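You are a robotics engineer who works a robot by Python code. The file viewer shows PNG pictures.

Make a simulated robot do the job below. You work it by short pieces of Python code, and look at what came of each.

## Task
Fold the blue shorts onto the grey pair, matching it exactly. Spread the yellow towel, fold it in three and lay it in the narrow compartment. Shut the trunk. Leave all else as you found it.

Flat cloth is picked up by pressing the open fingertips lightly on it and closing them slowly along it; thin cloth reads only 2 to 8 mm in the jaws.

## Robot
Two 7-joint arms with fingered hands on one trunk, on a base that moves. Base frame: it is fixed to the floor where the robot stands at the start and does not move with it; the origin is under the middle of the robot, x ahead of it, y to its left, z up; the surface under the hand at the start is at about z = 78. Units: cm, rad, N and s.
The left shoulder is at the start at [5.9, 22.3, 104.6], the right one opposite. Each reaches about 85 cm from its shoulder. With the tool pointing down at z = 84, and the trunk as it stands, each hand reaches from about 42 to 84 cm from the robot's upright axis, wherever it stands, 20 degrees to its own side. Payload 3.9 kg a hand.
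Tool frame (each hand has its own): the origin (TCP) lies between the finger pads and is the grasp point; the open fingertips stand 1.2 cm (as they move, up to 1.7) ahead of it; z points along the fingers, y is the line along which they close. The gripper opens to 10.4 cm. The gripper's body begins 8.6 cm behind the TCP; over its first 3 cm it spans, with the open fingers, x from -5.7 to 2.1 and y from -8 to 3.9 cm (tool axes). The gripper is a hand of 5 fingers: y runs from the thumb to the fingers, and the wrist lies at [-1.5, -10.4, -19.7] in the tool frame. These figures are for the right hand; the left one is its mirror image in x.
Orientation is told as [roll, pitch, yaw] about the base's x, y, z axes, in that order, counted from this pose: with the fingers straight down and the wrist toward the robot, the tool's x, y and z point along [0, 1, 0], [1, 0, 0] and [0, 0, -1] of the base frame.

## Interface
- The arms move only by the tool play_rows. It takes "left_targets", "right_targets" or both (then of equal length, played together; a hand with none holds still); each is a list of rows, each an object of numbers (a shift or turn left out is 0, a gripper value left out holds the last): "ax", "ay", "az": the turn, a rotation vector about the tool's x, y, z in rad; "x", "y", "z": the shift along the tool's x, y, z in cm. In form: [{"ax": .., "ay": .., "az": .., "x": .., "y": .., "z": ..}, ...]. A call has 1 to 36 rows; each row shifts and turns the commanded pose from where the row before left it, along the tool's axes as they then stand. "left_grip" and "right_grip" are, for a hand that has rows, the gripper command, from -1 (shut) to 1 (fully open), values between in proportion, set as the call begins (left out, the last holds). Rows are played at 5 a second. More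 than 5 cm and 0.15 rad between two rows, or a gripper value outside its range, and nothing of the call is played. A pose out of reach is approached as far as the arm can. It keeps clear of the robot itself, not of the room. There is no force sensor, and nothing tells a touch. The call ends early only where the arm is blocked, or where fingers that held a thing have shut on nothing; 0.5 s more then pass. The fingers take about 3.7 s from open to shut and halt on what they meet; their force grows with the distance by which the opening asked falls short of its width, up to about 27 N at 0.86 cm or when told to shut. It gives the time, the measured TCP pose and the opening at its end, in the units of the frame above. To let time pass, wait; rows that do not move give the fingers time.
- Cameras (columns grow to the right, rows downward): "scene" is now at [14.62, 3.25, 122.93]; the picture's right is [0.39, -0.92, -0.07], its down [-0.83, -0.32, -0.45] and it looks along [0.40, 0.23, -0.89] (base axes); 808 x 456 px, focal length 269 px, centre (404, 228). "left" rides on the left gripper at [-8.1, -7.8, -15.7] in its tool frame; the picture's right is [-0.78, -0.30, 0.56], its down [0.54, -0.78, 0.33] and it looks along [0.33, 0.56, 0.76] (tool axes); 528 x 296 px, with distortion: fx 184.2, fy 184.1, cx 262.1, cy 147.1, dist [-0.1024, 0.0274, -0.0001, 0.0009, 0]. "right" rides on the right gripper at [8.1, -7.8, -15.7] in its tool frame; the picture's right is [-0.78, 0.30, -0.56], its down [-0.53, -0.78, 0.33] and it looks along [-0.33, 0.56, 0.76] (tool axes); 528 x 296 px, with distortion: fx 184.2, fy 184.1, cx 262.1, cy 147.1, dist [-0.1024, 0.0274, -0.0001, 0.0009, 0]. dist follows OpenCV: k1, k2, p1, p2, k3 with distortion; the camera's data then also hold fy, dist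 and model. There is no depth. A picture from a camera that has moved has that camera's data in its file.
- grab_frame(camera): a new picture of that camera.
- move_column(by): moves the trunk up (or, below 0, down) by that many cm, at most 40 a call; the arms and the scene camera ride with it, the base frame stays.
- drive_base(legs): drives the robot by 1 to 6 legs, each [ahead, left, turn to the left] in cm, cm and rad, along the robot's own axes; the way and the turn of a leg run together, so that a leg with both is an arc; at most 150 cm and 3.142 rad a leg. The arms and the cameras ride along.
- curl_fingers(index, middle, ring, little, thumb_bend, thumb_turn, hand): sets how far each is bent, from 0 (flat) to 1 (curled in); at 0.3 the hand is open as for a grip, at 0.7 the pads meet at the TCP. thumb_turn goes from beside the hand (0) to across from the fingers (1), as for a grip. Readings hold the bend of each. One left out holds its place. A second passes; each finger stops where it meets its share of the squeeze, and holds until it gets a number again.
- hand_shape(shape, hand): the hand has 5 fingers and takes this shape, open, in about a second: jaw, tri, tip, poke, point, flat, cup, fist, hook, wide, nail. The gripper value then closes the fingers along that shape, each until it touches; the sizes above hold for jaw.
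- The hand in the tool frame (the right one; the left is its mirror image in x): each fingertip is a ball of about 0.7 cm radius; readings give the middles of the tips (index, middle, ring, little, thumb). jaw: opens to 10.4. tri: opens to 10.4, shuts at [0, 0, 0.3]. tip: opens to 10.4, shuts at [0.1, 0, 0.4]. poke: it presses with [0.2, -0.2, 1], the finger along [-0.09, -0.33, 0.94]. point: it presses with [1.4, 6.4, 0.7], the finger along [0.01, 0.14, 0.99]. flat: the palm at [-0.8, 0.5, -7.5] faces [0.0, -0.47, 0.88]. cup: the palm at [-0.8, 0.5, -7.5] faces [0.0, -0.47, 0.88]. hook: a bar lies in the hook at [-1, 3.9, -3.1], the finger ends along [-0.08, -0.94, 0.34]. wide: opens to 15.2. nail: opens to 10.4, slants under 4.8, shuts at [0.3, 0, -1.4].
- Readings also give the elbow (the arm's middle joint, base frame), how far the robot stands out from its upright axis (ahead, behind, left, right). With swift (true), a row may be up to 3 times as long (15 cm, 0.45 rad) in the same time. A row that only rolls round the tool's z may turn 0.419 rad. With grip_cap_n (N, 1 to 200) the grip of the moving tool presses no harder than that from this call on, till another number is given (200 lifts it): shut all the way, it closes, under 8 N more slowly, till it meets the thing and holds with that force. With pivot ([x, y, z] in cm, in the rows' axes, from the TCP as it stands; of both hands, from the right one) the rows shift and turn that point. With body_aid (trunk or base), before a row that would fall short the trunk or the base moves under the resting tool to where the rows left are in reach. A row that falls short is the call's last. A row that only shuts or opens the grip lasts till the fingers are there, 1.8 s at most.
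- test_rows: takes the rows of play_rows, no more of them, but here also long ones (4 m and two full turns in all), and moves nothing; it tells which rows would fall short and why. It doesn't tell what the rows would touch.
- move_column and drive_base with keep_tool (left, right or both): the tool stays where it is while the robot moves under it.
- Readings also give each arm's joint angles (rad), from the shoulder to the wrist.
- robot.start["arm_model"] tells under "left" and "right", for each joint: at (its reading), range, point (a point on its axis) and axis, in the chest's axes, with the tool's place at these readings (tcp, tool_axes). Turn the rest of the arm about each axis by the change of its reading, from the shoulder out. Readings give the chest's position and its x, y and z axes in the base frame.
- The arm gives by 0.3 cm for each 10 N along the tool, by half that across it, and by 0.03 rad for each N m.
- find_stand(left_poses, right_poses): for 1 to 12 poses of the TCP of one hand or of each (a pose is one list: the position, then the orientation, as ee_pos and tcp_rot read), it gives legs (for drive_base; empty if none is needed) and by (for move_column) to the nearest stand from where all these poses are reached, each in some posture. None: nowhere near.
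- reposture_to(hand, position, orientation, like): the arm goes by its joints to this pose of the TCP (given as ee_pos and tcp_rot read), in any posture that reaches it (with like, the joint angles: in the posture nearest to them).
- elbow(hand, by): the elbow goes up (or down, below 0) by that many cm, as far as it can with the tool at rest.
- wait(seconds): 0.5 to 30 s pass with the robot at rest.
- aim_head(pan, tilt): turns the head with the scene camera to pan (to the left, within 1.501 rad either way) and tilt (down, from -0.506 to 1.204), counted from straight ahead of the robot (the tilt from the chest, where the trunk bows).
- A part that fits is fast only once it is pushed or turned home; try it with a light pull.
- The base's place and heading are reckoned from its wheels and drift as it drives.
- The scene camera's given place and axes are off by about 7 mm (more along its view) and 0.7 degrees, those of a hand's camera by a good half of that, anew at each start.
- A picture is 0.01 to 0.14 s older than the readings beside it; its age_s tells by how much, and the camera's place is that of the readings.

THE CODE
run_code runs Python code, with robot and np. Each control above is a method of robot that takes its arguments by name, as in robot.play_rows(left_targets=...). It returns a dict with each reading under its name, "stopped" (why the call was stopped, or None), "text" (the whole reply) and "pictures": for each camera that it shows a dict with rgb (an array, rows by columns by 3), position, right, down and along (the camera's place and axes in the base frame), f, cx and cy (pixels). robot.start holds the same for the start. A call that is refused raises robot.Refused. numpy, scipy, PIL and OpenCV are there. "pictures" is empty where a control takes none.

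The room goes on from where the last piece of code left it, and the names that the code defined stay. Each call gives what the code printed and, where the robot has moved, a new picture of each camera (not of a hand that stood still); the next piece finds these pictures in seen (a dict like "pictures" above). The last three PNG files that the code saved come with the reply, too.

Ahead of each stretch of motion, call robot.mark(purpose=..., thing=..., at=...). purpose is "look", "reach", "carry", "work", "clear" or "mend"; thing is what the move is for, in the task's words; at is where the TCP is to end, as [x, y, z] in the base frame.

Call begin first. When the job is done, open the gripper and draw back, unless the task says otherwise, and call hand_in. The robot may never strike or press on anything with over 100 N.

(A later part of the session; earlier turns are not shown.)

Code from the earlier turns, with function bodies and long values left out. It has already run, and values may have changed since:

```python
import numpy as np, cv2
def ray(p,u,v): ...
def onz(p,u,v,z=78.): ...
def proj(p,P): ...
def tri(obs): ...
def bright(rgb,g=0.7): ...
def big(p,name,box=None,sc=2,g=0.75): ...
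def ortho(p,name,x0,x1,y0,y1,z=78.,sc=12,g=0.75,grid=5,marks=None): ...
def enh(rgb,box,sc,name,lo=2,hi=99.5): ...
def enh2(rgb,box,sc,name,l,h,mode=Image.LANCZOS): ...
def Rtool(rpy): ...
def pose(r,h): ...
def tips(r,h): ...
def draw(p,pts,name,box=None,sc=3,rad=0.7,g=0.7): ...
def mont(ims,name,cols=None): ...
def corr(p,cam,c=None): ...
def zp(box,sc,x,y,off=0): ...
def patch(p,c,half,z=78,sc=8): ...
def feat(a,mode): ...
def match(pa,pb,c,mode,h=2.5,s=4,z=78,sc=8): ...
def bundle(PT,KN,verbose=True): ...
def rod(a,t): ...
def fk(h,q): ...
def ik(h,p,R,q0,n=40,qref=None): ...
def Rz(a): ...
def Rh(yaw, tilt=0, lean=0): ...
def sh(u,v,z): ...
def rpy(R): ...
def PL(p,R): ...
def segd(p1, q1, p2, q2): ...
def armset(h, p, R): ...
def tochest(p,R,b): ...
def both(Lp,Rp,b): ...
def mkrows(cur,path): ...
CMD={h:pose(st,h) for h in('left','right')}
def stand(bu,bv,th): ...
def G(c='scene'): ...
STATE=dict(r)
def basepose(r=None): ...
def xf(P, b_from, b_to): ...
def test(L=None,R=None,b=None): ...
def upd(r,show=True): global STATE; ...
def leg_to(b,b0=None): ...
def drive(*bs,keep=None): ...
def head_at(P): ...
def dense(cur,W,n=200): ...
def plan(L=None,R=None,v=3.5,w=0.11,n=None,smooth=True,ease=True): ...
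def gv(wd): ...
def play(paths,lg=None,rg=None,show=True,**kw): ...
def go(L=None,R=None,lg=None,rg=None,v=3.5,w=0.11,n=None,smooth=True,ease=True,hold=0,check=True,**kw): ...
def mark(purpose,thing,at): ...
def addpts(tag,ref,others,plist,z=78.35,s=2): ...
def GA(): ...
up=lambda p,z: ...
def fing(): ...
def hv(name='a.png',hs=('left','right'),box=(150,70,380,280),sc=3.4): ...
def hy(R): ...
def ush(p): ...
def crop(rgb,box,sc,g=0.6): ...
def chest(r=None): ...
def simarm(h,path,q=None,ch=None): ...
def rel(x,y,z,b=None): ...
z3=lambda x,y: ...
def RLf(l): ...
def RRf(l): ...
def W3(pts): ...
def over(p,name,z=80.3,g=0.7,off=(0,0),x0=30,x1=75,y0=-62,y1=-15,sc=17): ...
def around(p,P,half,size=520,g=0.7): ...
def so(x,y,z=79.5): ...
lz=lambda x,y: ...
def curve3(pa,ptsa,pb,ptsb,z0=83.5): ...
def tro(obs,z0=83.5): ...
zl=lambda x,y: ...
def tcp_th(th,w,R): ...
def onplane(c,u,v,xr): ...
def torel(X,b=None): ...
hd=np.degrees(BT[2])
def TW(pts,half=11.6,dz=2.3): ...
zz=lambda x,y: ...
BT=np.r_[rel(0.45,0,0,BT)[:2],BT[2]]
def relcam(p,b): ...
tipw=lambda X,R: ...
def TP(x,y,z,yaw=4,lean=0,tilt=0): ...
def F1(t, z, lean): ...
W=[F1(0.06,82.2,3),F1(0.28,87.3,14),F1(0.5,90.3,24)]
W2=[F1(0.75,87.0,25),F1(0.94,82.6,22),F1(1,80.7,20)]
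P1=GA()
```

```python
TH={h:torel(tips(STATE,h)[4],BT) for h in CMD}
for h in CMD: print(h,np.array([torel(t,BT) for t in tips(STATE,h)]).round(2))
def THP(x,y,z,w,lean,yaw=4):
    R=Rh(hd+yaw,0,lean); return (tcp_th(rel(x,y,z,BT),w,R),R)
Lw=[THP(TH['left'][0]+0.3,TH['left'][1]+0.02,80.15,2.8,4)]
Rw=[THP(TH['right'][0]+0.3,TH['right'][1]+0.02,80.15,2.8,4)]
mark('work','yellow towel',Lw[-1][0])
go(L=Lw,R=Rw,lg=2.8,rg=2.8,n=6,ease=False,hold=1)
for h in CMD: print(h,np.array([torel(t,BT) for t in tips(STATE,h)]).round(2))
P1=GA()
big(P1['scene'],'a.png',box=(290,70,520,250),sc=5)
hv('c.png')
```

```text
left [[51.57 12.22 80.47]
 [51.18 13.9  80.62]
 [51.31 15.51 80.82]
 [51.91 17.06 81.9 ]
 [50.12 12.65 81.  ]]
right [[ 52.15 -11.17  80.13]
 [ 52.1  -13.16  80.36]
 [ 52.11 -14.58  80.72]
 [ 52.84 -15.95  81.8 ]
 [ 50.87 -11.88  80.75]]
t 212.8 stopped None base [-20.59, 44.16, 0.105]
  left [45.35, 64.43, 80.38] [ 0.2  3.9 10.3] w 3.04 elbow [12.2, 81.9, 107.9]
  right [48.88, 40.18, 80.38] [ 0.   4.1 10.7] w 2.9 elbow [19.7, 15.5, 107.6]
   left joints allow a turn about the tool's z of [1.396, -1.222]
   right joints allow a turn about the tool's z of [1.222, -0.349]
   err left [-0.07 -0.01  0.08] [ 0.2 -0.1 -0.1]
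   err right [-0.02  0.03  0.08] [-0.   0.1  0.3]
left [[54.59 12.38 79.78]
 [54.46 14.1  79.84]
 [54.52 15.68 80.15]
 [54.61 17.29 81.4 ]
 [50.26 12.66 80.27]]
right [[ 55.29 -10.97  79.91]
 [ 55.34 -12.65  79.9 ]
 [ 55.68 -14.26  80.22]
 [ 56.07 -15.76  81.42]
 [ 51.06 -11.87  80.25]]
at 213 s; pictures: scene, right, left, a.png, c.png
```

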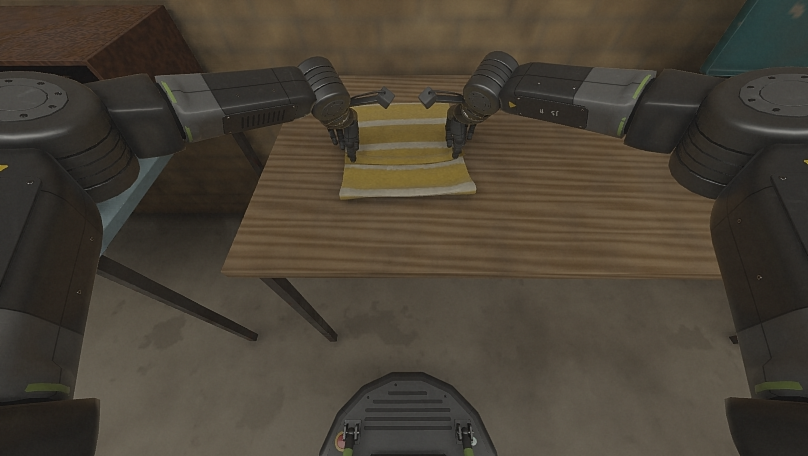

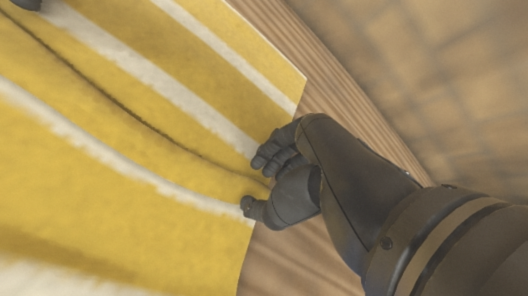

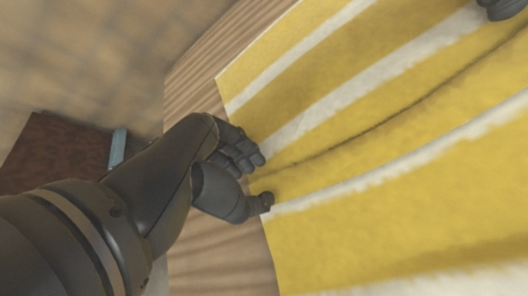

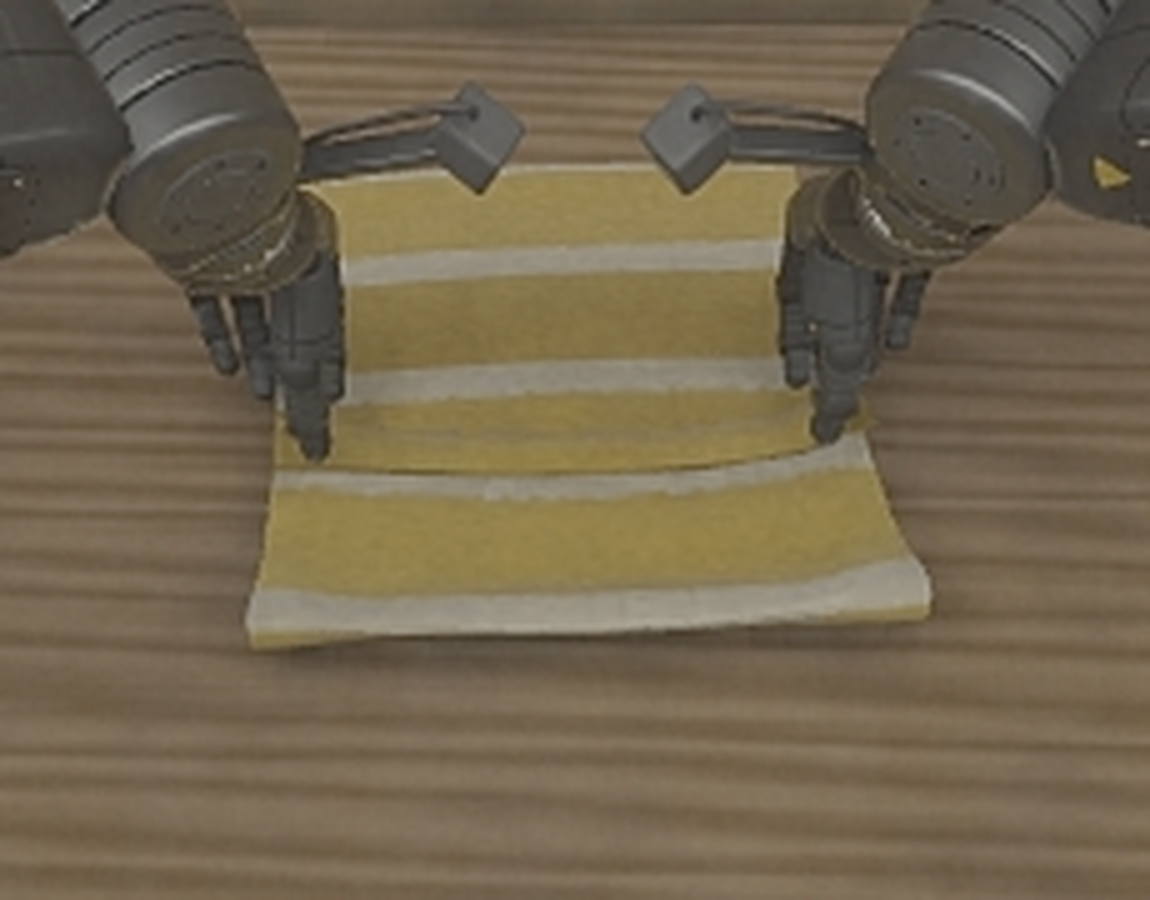

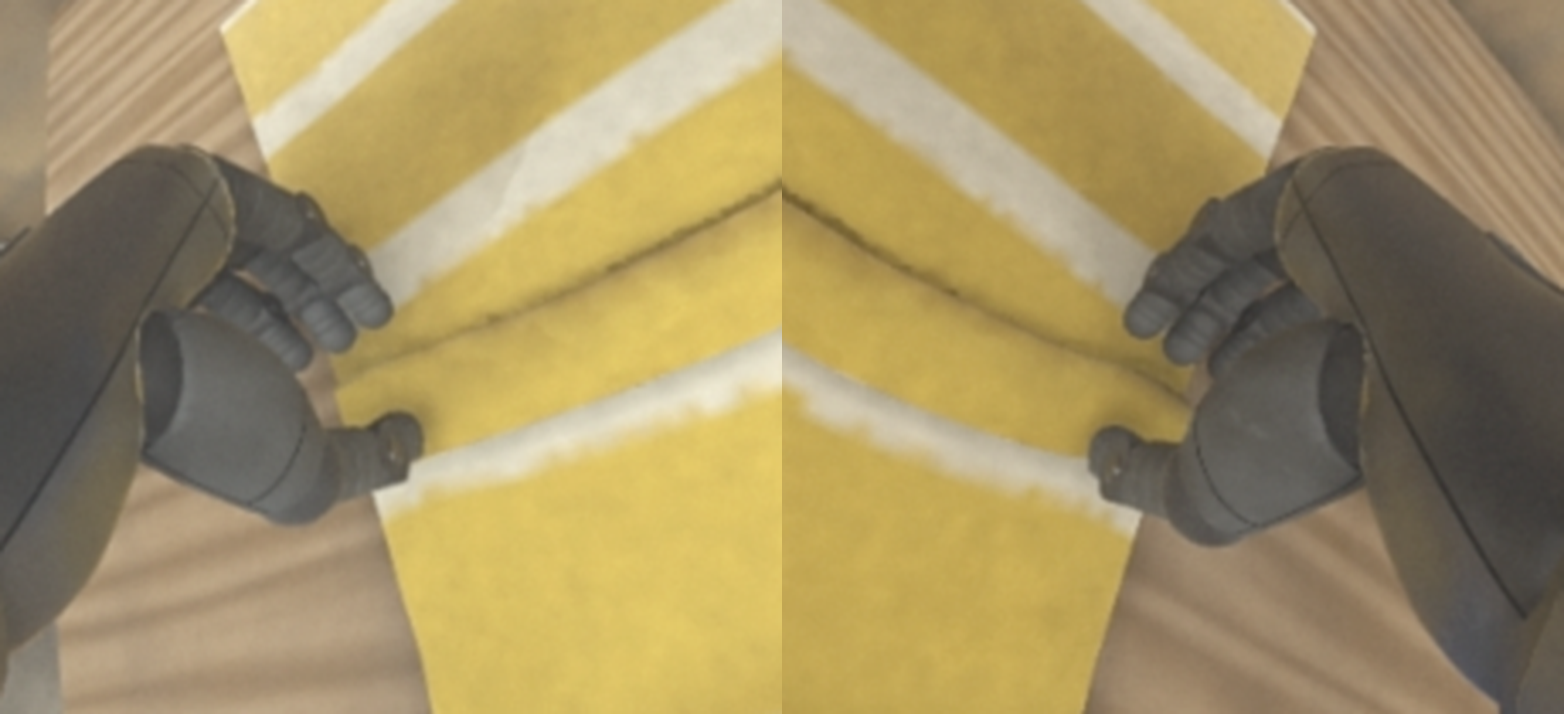

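```python
ims=[ortho(relcam(corr(P1[h],h),BT),None,36,62,-19,19,z=79.2,sc=22,g=0.85,grid=2) for h in('scene','left','right')]
mont(ims,'a.png',2)
for h in P1: print(h,torel(corr(P1[h],h)['position'],BT))
```

```text
scene [  0.62   0.41 124.45]
left [45.95  3.59 96.79]
right [46.23 -4.3  96.86]
at 213 s; pictures: a.png
```

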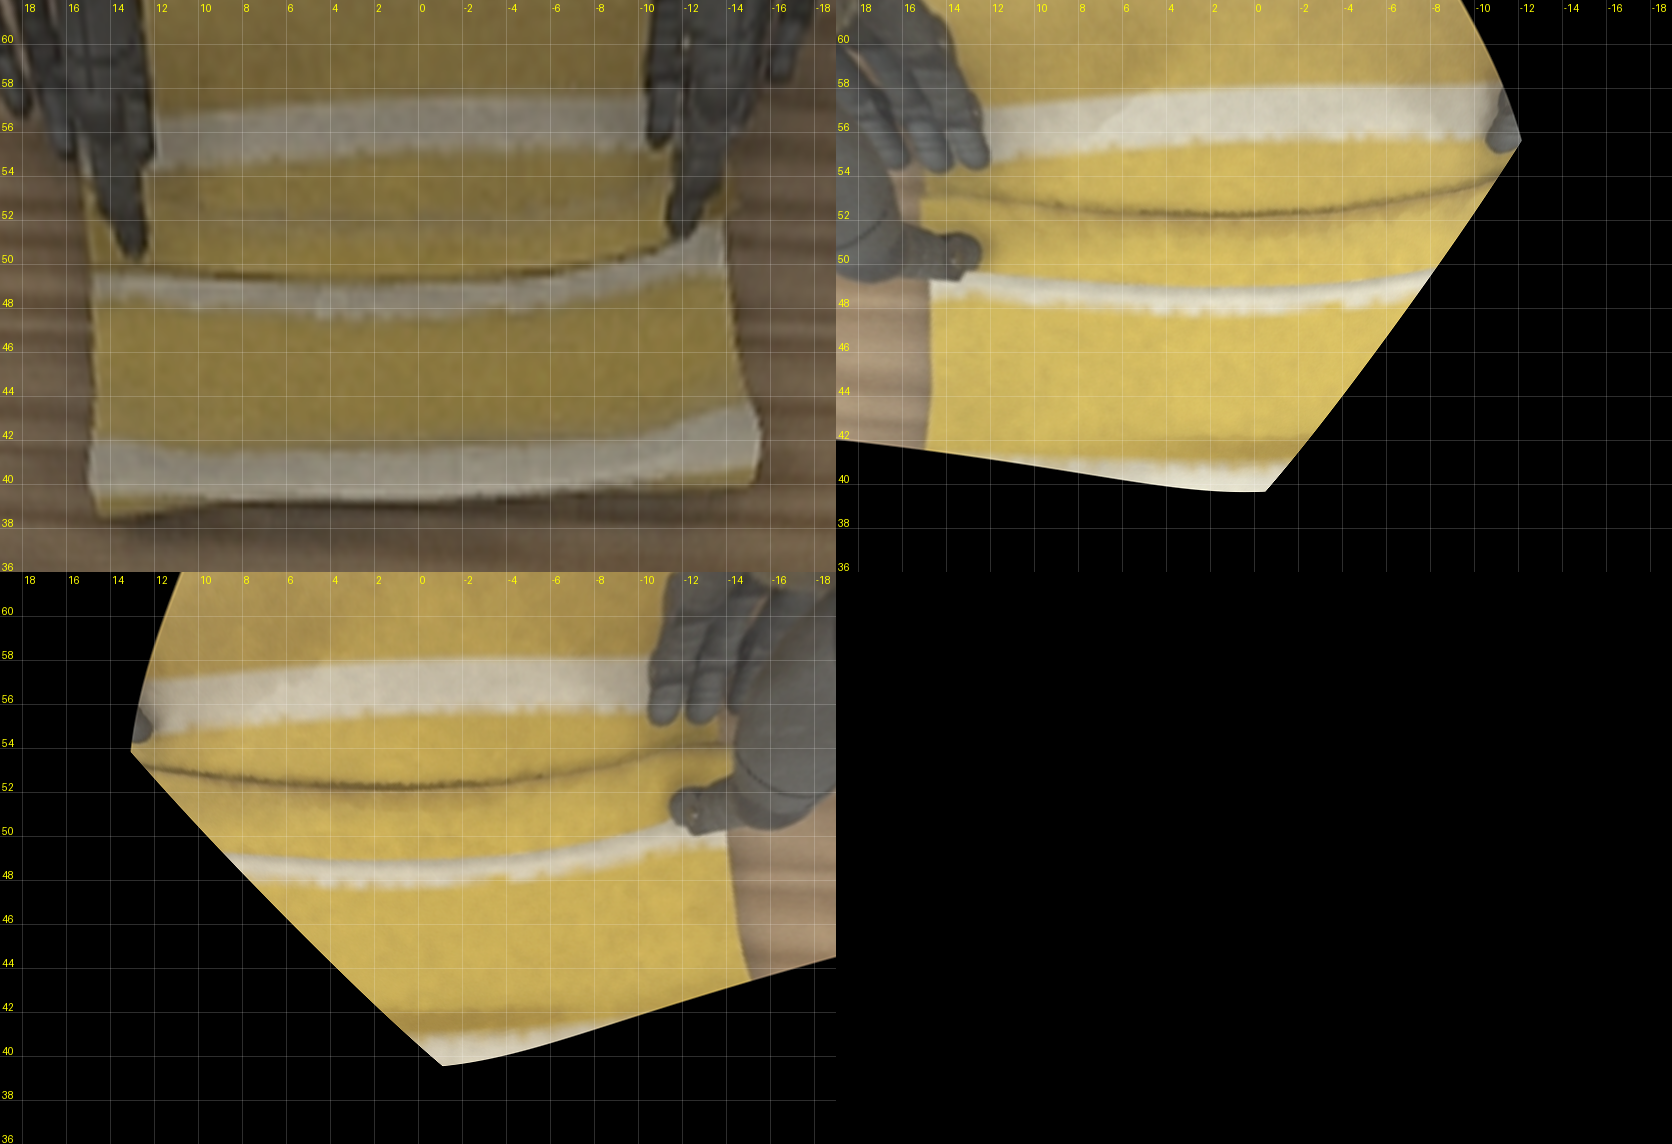

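```python
TH={h:torel(tips(STATE,h)[4],BT) for h in CMD}
def S(h,d,z,lean):
    return THP(TH[h][0]+d,TH[h][1]+d*(0.08 if h=='left' else 0.05),z,2.95,lean)
pts=[(0.5,79.85,0),(2.5,79.78,-7),(5,79.68,-10),(8.0,79.62,-10),(9.3,80.6,-10)]
Lw=[S('left',*p) for p in pts];Rw=[S('right',*p) for p in pts]
mark('work','yellow towel',Lw[-1][0])
go(L=Lw,R=Rw,v=0.9,w=0.05)
for h in CMD: print(h,np.array([torel(t,BT) for t in tips(STATE,h)]).round(2))
P1=GA()
big(P1['scene'],'a.png',box=(290,70,520,250),sc=5)
ims=[ortho(relcam(corr(P1[h],h),BT),None,36,66,-19,19,z=78.8,sc=20,g=0.85,grid=2) for h in('scene','left','right')]
mont(ims,'b.png',2)
```

```text
t 216.7 stopped None base [-20.59, 44.16, 0.105]
  left [54.38, 66.25, 81.33] [ -0.2 -10.   10.3] w 3.03 elbow [13.8, 78.6, 105.8]
  right [57.91, 41.63, 81.42] [ -0.1 -10.   10.4] w 2.75 elbow [20.5, 20.0, 105.6]
   left joints allow a turn about the tool's z of [0.524, -0.873]
   right joints allow a turn about the tool's z of [0.873, -0.349]
   err left [-0.01  0.06  0.05] [-0.2 -0.1 -0.1]
   err right [-0.05  0.    0.14] [-0.1 -0.  -0. ]
left [[63.85 13.18 81.25]
 [63.71 14.9  81.3 ]
 [63.69 16.48 81.62]
 [63.47 18.07 82.88]
 [59.52 13.47 80.69]]
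right [[ 64.48 -10.54  81.47]
 [ 64.53 -12.22  81.44]
 [ 64.77 -13.84  81.81]
 [ 64.85 -15.36  83.05]
 [ 60.3  -11.42  80.75]]
at 217 s; pictures: scene, right, left, a.png, b.png
```

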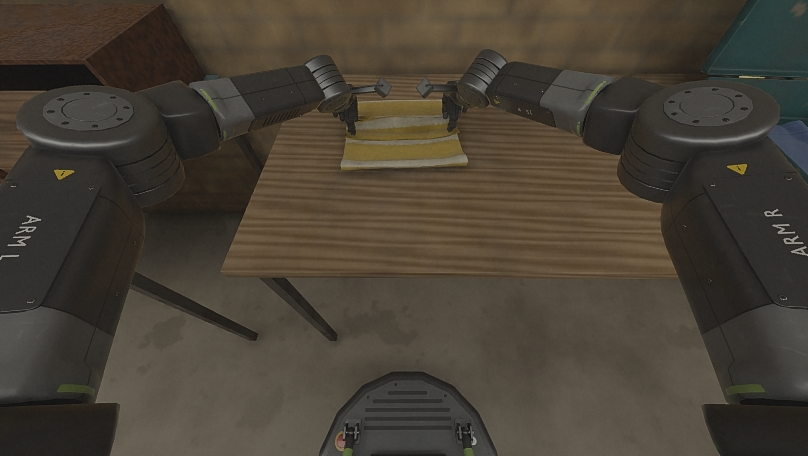

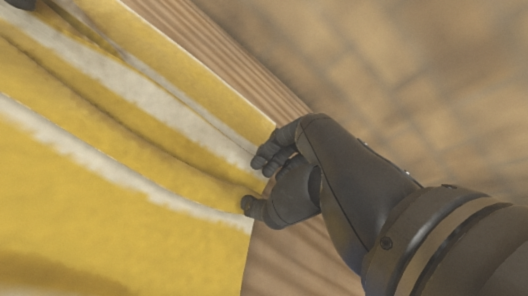

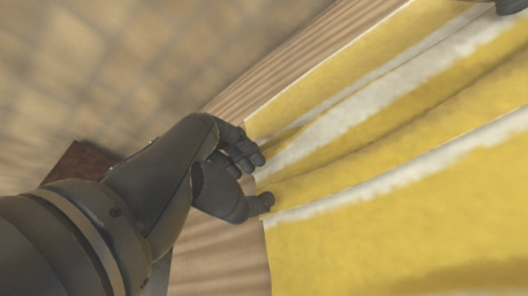

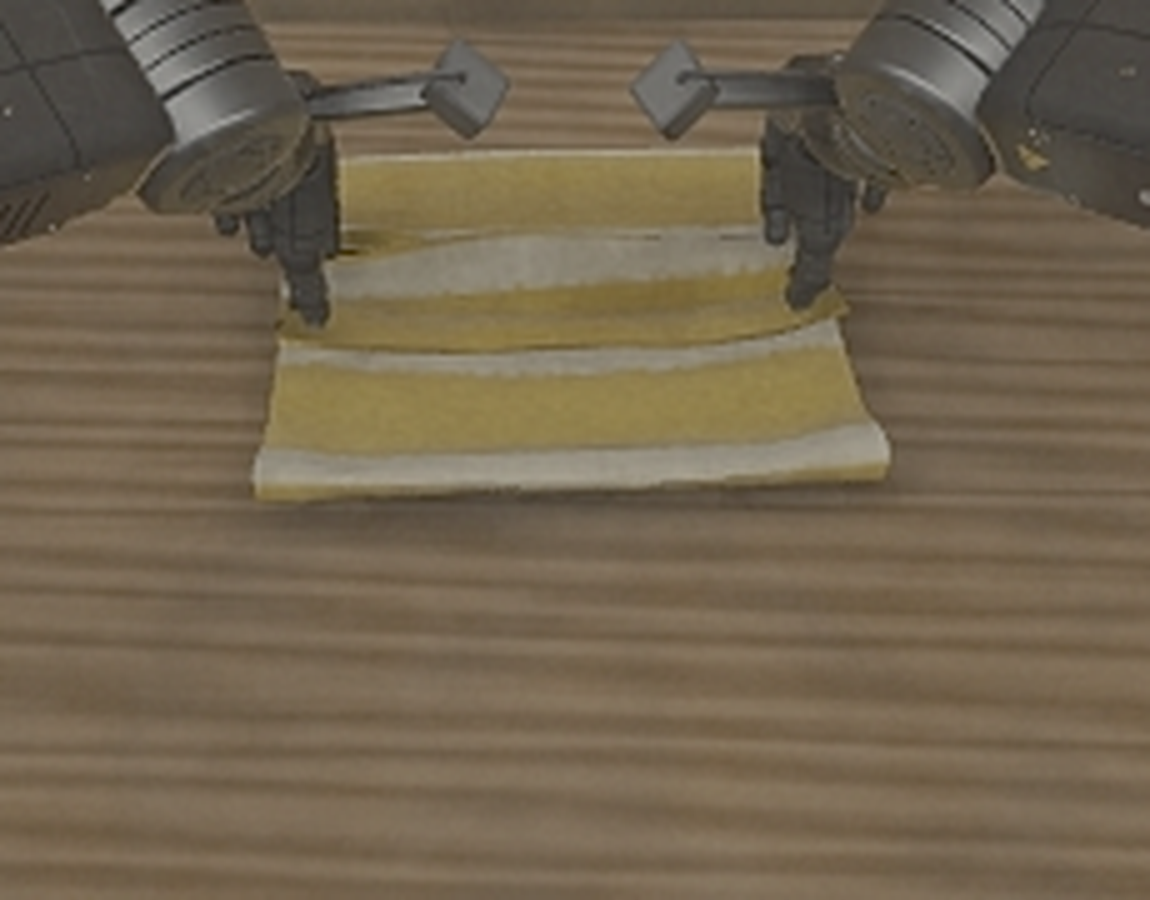

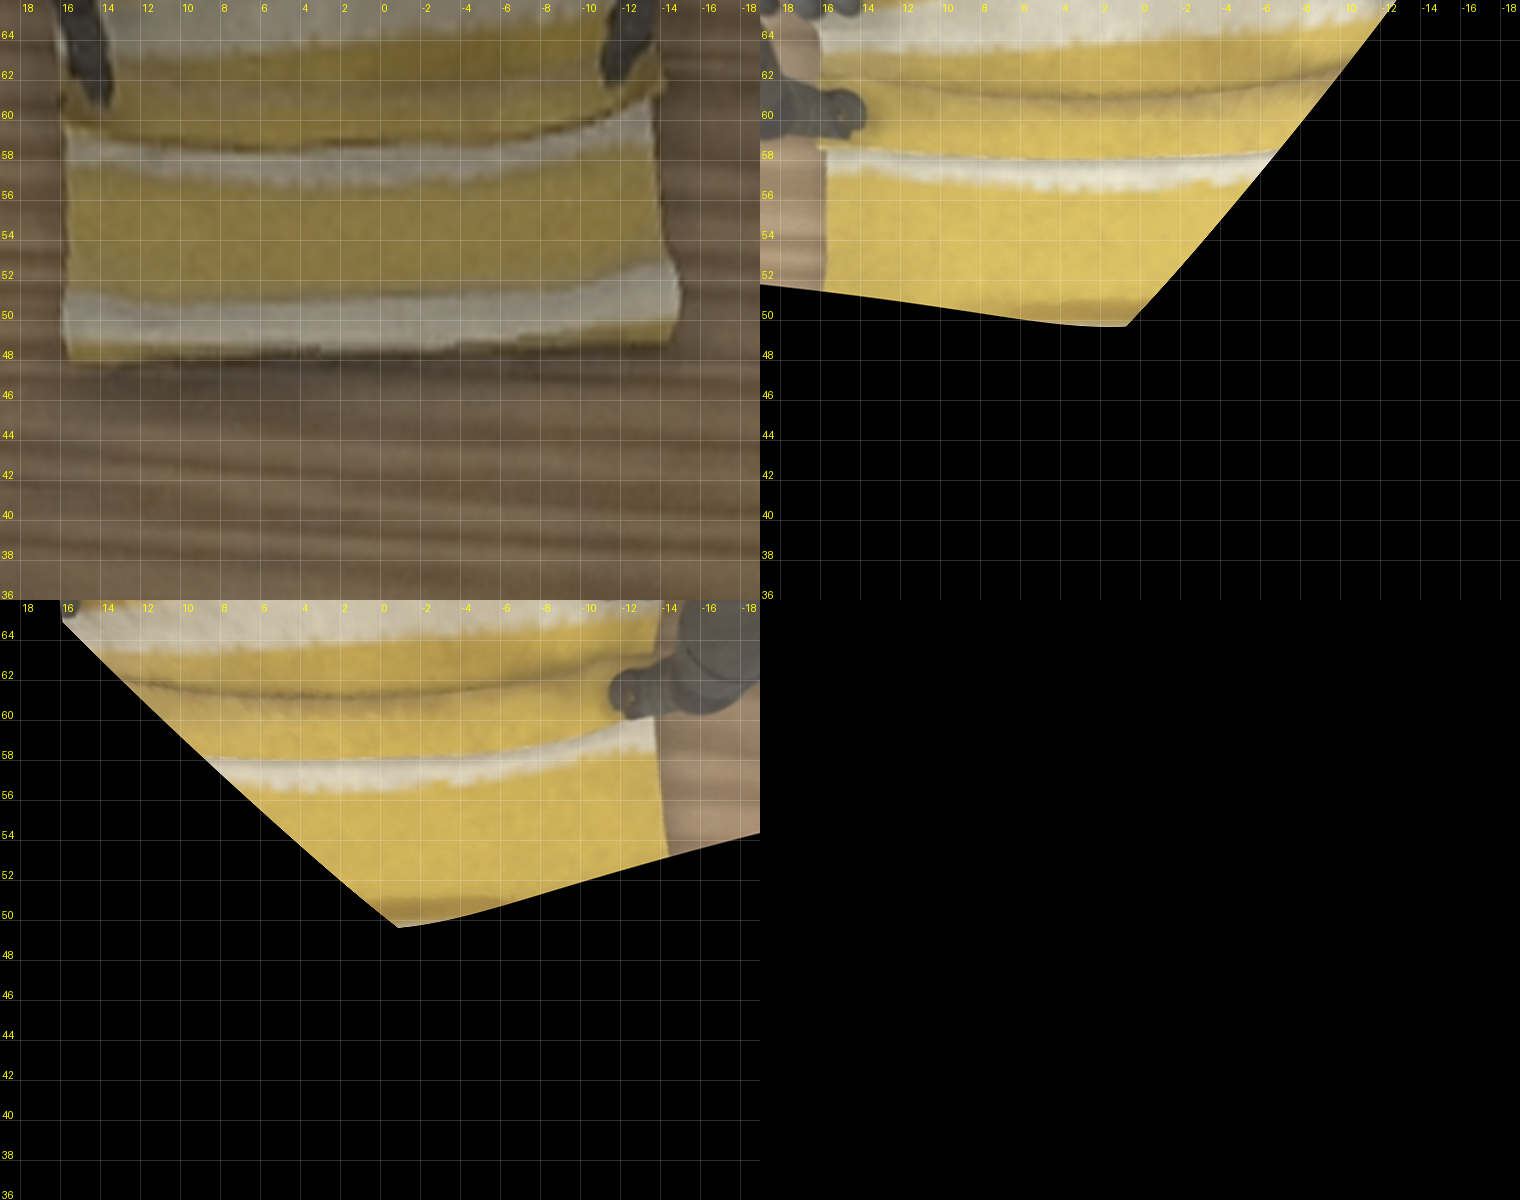

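```python
ims=[ortho(relcam(corr(P1[h],h),BT),None,44,84,-19,21,z=78.6,sc=18,g=0.85,grid=2) for h in('scene','left','right')]
mont(ims,'b.png',2)
mont([crop(P1[h]['rgb'],(200,0,528,296) if h=='left' else (0,0,328,296),2.6,0.85) for h in('left','right')],'c.png',2)
for h in P1: print(h,torel(corr(P1[h],h)['position'],BT))
```

```text
scene [  0.77   0.42 124.31]
left [51.38  4.28 95.59]
right [51.61 -4.09 95.82]
at 217 s; pictures: b.png, c.png
```

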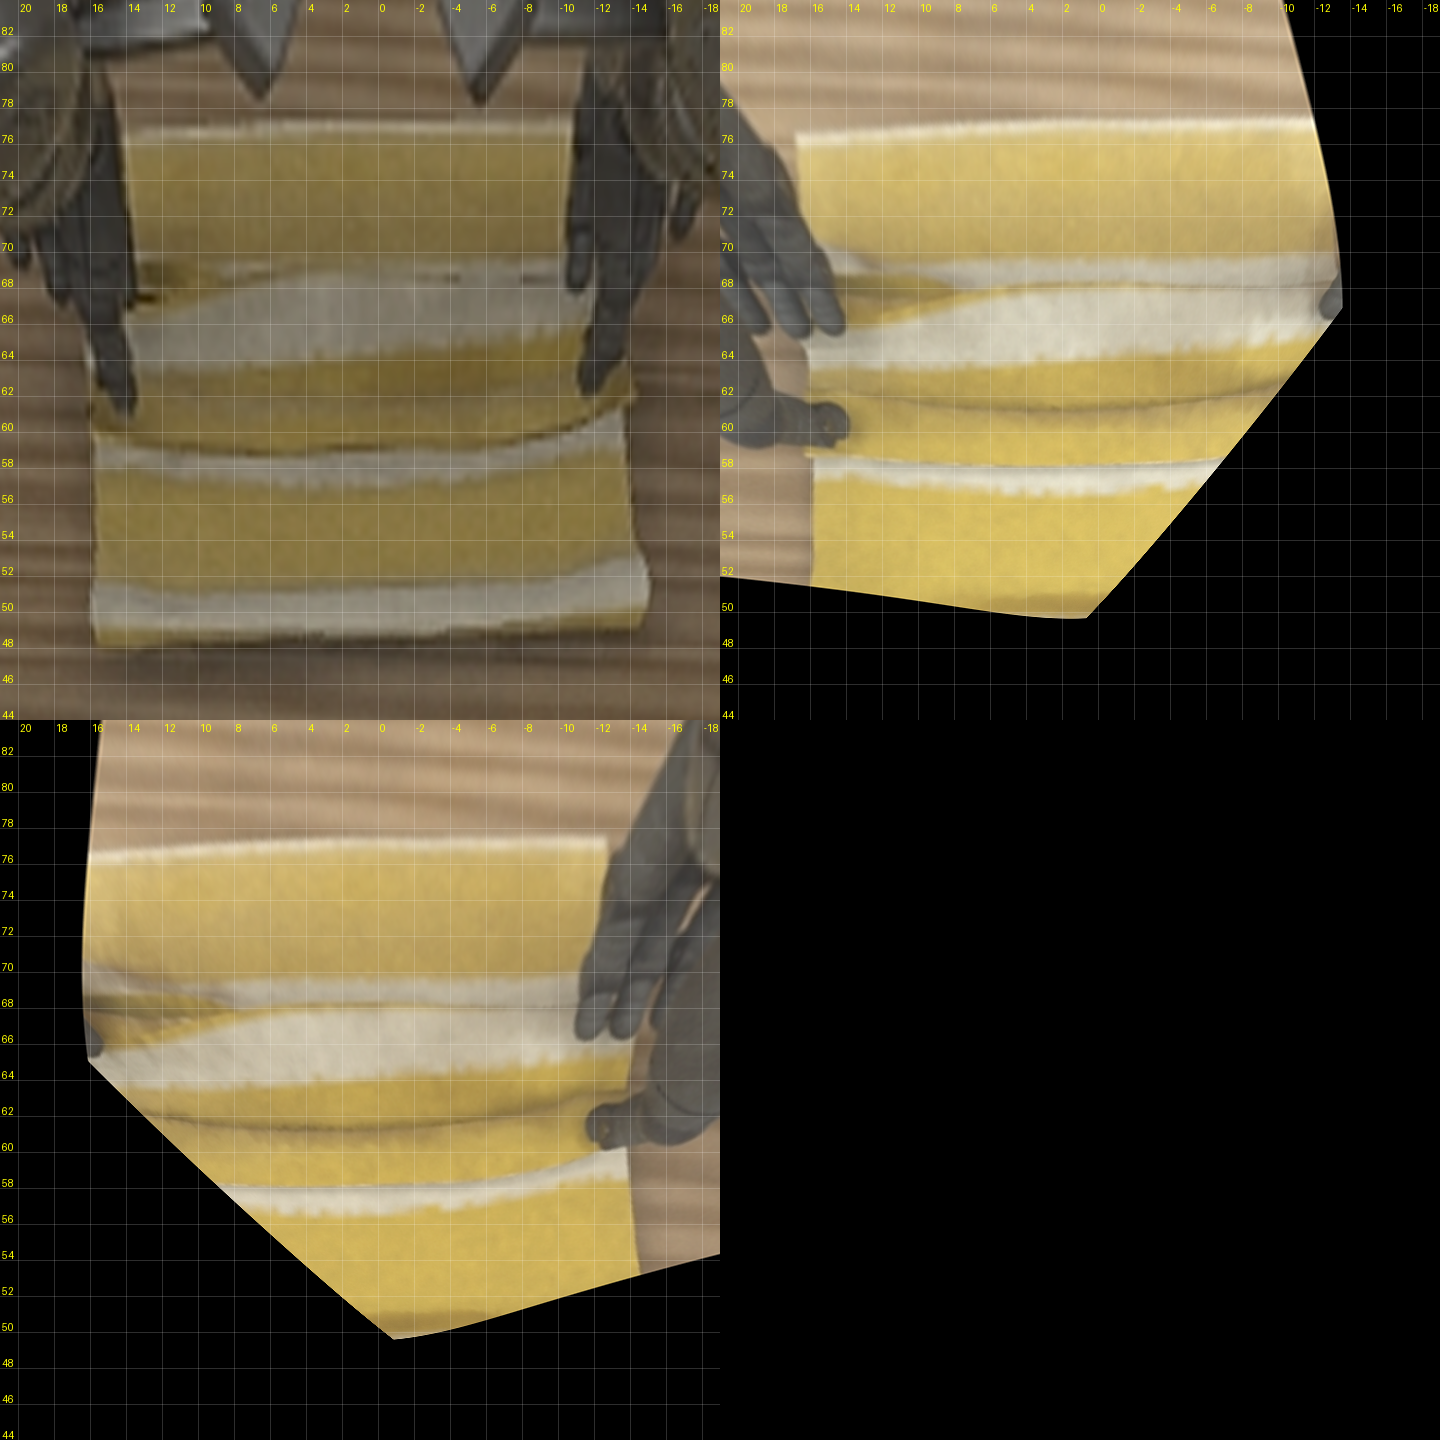

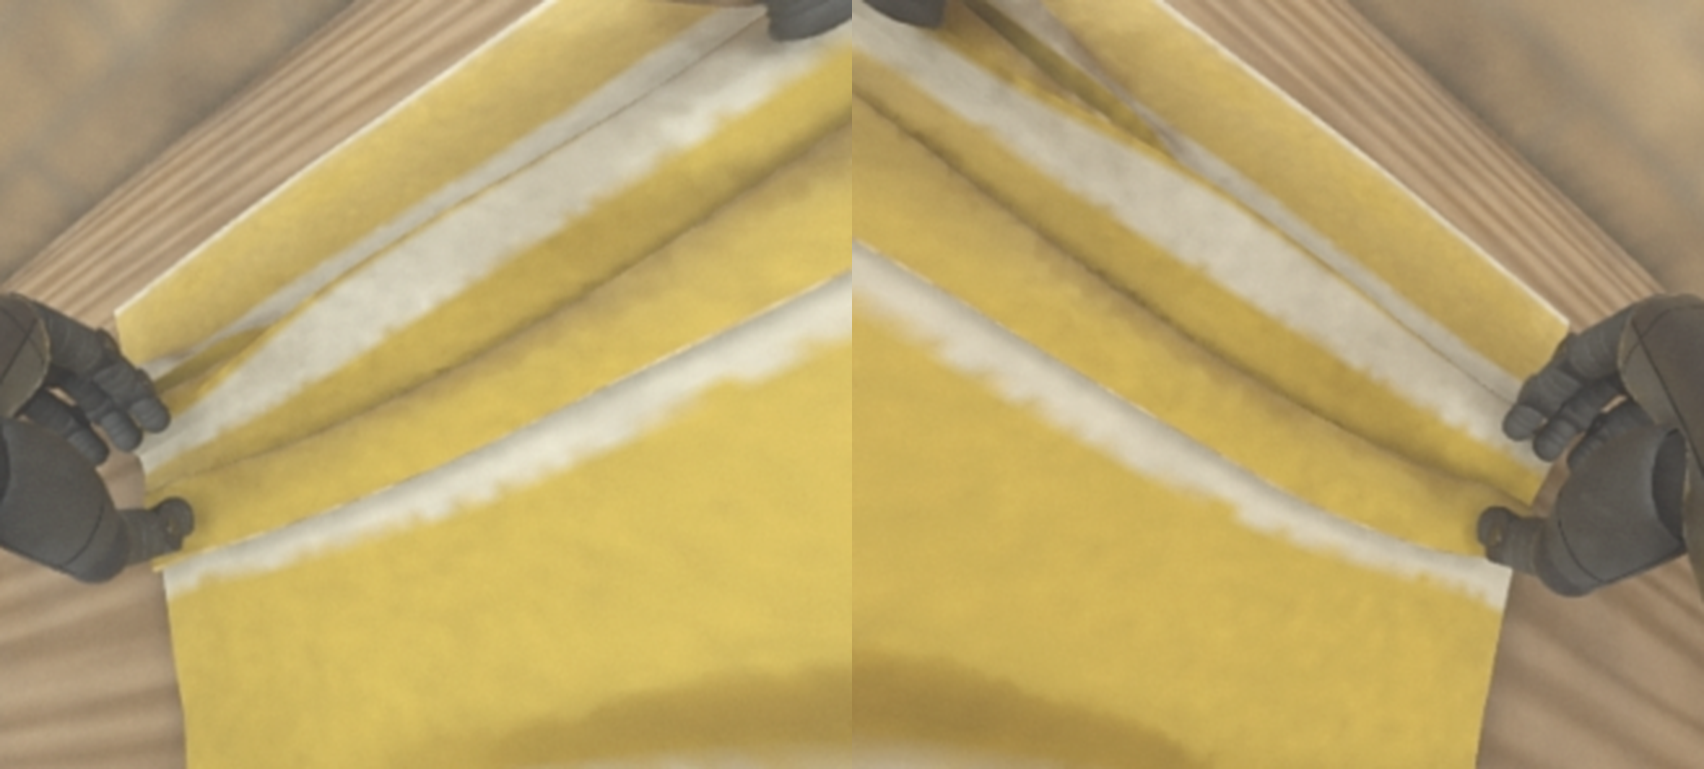

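```python
def FP(x,y,z,w,lean,yaw=3):
    R=Rh(hd+yaw,0,lean); return (rel(x,y,z,BT)-R@np.array([0,w/2+0.72,0.4]),R)
def thumb_of(P,w): return torel(P[0]+P[1]@np.array([0,-(w/2+0.72),0.29]),BT)
def fing_of(P,w): return torel(P[0]+P[1]@np.array([0,(w/2+0.72),0.4]),BT)
FL=(52.3,13.05);FR=(53.2,-11.05)
Lw=[FP(61.5,13.5,82.8,4.0,-9),FP(54.5,13.2,83.2,4.0,-8),FP(*FL,81.8,4.0,-6.5),FP(*FL,79.2,4.0,-6.0)]
Rw=[FP(62.2,-11.2,82.9,4.0,-9),FP(55.4,-11.1,83.3,4.0,-8),FP(*FR,81.8,4.0,-6.5),FP(*FR,79.2,4.0,-6.0)]
print(thumb_of(Lw[-1],4.0),thumb_of(Rw[-1],4.0))
mark('mend','yellow towel',Lw[-1][0])
go(L=Lw,R=Rw,lg=4.0,rg=4.0,v=1.7,hold=1)
for h in CMD: print(h,np.array([torel(t,BT) for t in tips(STATE,h)]).round(2))
hv('c.png')
P1=GA()
big(P1['scene'],'a.png',box=(290,70,520,250),sc=5)
```

```text
[46.89 12.77 78.74] [ 47.79 -11.33  78.74]
t 220.0 stopped None base [-20.59, 44.16, 0.105]
  left [42.34, 64.25, 79.52] [ 0.  -6.3  9.5] w 4.09 elbow [10.4, 85.1, 107.6]
  right [45.85, 40.37, 79.55] [-0.1 -6.1  9.4] w 3.92 elbow [18.8, 12.4, 108.4]
   left joints allow a turn about the tool's z of [0.698, -1.92]
   right joints allow a turn about the tool's z of [1.92, -0.524]
   err left [-0.09  0.06  0.21] [ 0.  -0.3  0.1]
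   err right [-0.17  0.02  0.24] [-0.1 -0.1 -0. ]
left [[52.2  12.66 79.47]
 [52.18 14.16 79.38]
 [52.15 15.89 79.78]
 [52.   17.33 81.02]
 [46.77 12.88 78.92]]
right [[ 53.05 -10.45  79.45]
 [ 53.04 -12.09  79.51]
 [ 53.15 -13.79  79.75]
 [ 53.17 -15.34  81.05]
 [ 47.52 -11.34  78.99]]
at 220 s; pictures: scene, right, left, c.png, a.png
```

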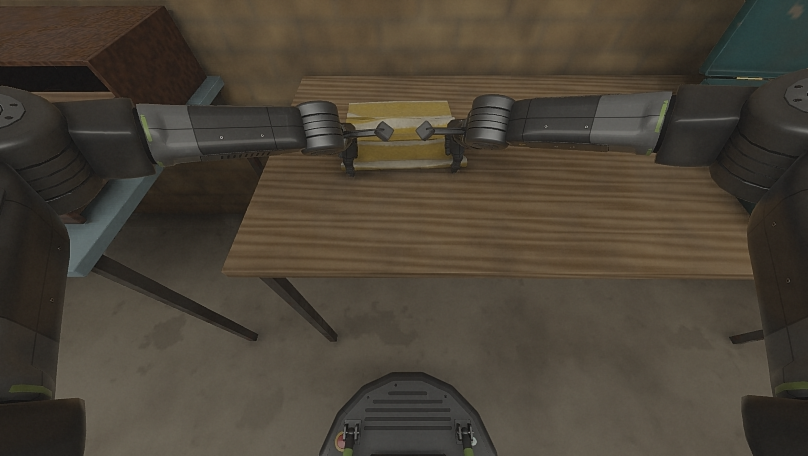

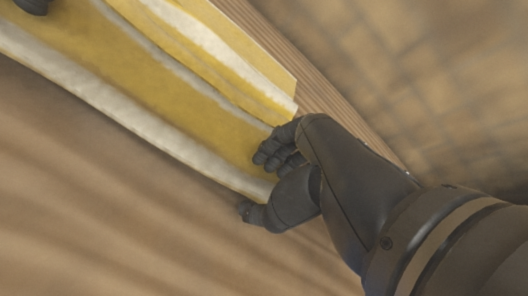

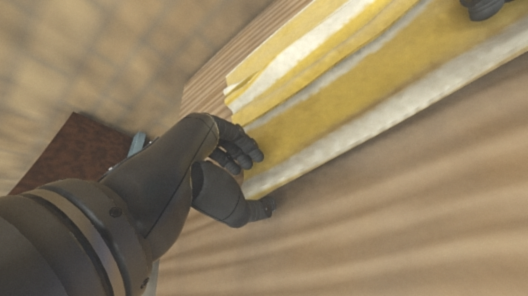

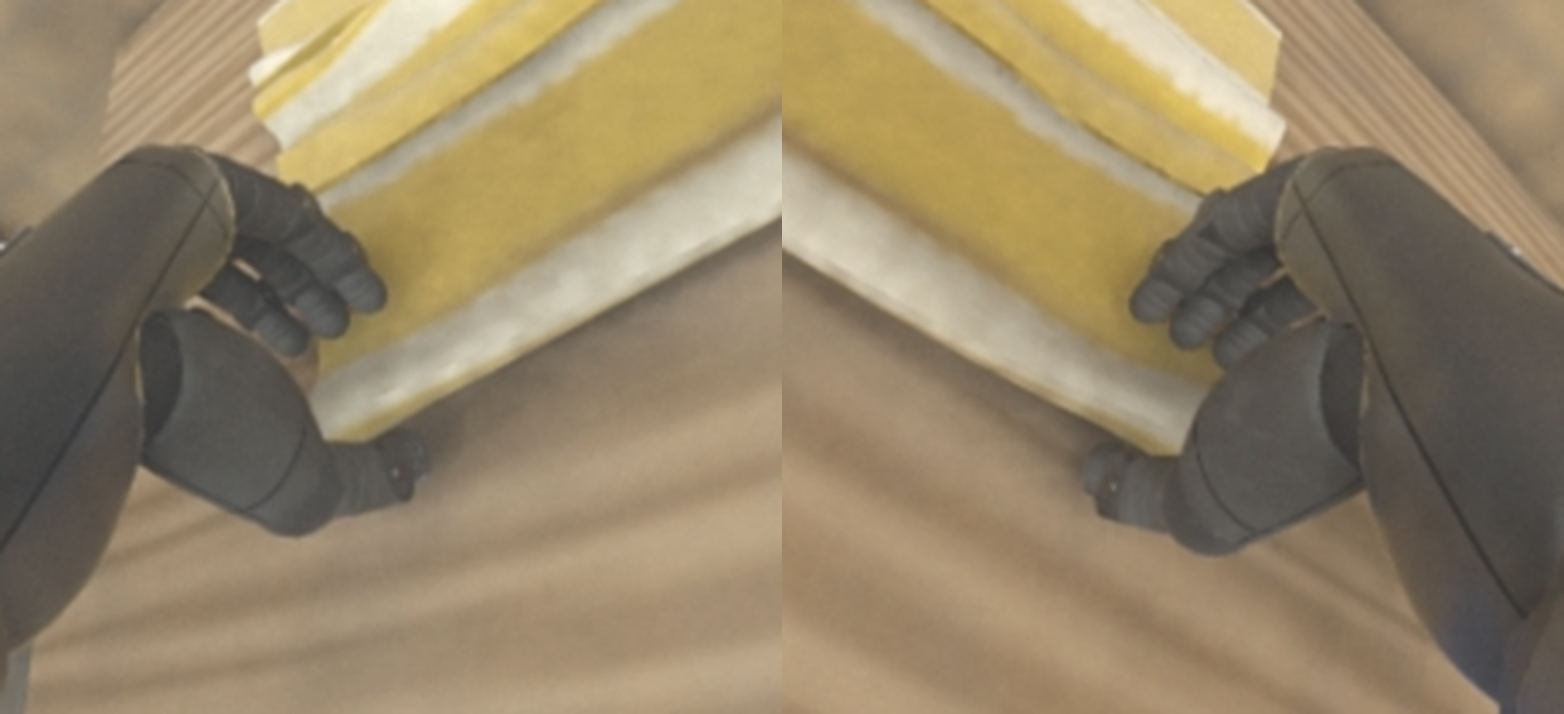

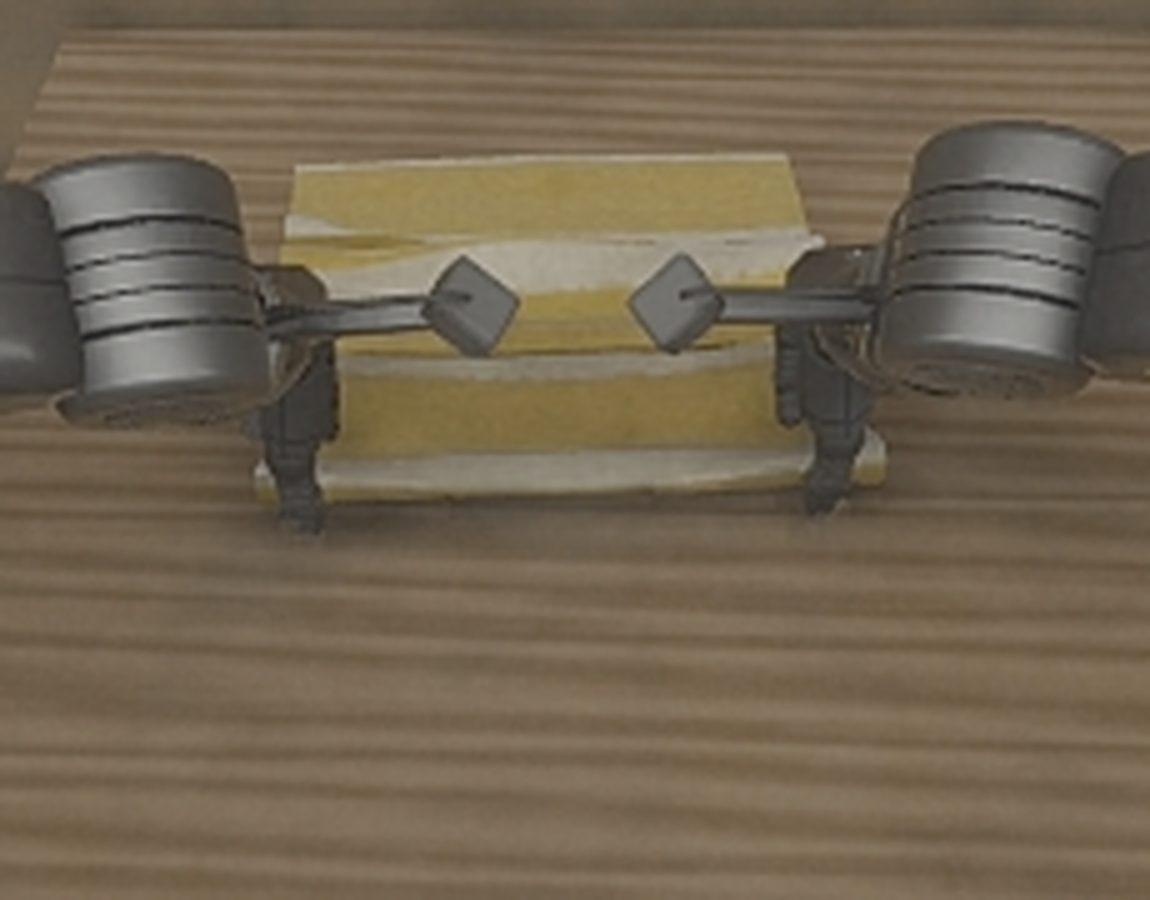

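```python
Lw=[FP(52.1,13.05,79.22,2.2,-9),FP(51.9,13.04,79.25,0.4,-14)]
Rw=[FP(53.0,-11.05,79.22,2.2,-9),FP(52.8,-11.06,79.25,0.4,-14)]
go(L=Lw,R=Rw,lg=0,rg=0,n=7,ease=False,hold=4)
for h in CMD: print(h,STATE[h+'_bend'],np.array([torel(t,BT) for t in tips(STATE,h)]).round(2))
hv('c.png')
P1=GA()
big(P1['scene'],'a.png',box=(290,70,520,250),sc=5)
```

```text
t 222.8 stopped None base [-20.59, 44.16, 0.105]
  left [43.71, 64.43, 79.69] [  0.  -14.1   9.3] w 0.0 elbow [10.4, 85.3, 107.0]
  right [47.15, 40.74, 79.68] [ -0.2 -14.    9.7] w 0.0 elbow [18.8, 11.9, 107.1]
   left joints allow a turn about the tool's z of [0.698, -2.094]
   right joints allow a turn about the tool's z of [2.094, -0.524]
   err left [-0.06  0.    0.27] [ 0.  -0.1 -0.1]
   err right [-0.21  0.16  0.26] [-0.2 -0.   0.2]
left [0.68, 0.7, 0.72, 0.72, 0.67, 1.0] [[51.59 12.36 79.36]
 [51.39 13.93 79.36]
 [50.71 15.77 79.71]
 [50.49 17.32 80.93]
 [49.67 13.1  79.14]]
right [0.66, 0.68, 0.71, 0.72, 0.68, 1.0] [[ 52.6  -10.43  79.34]
 [ 52.62 -12.15  79.37]
 [ 51.78 -13.76  79.61]
 [ 51.66 -15.03  80.86]
 [ 50.87 -11.03  79.15]]
at 223 s; pictures: scene, right, left, c.png, a.png
```

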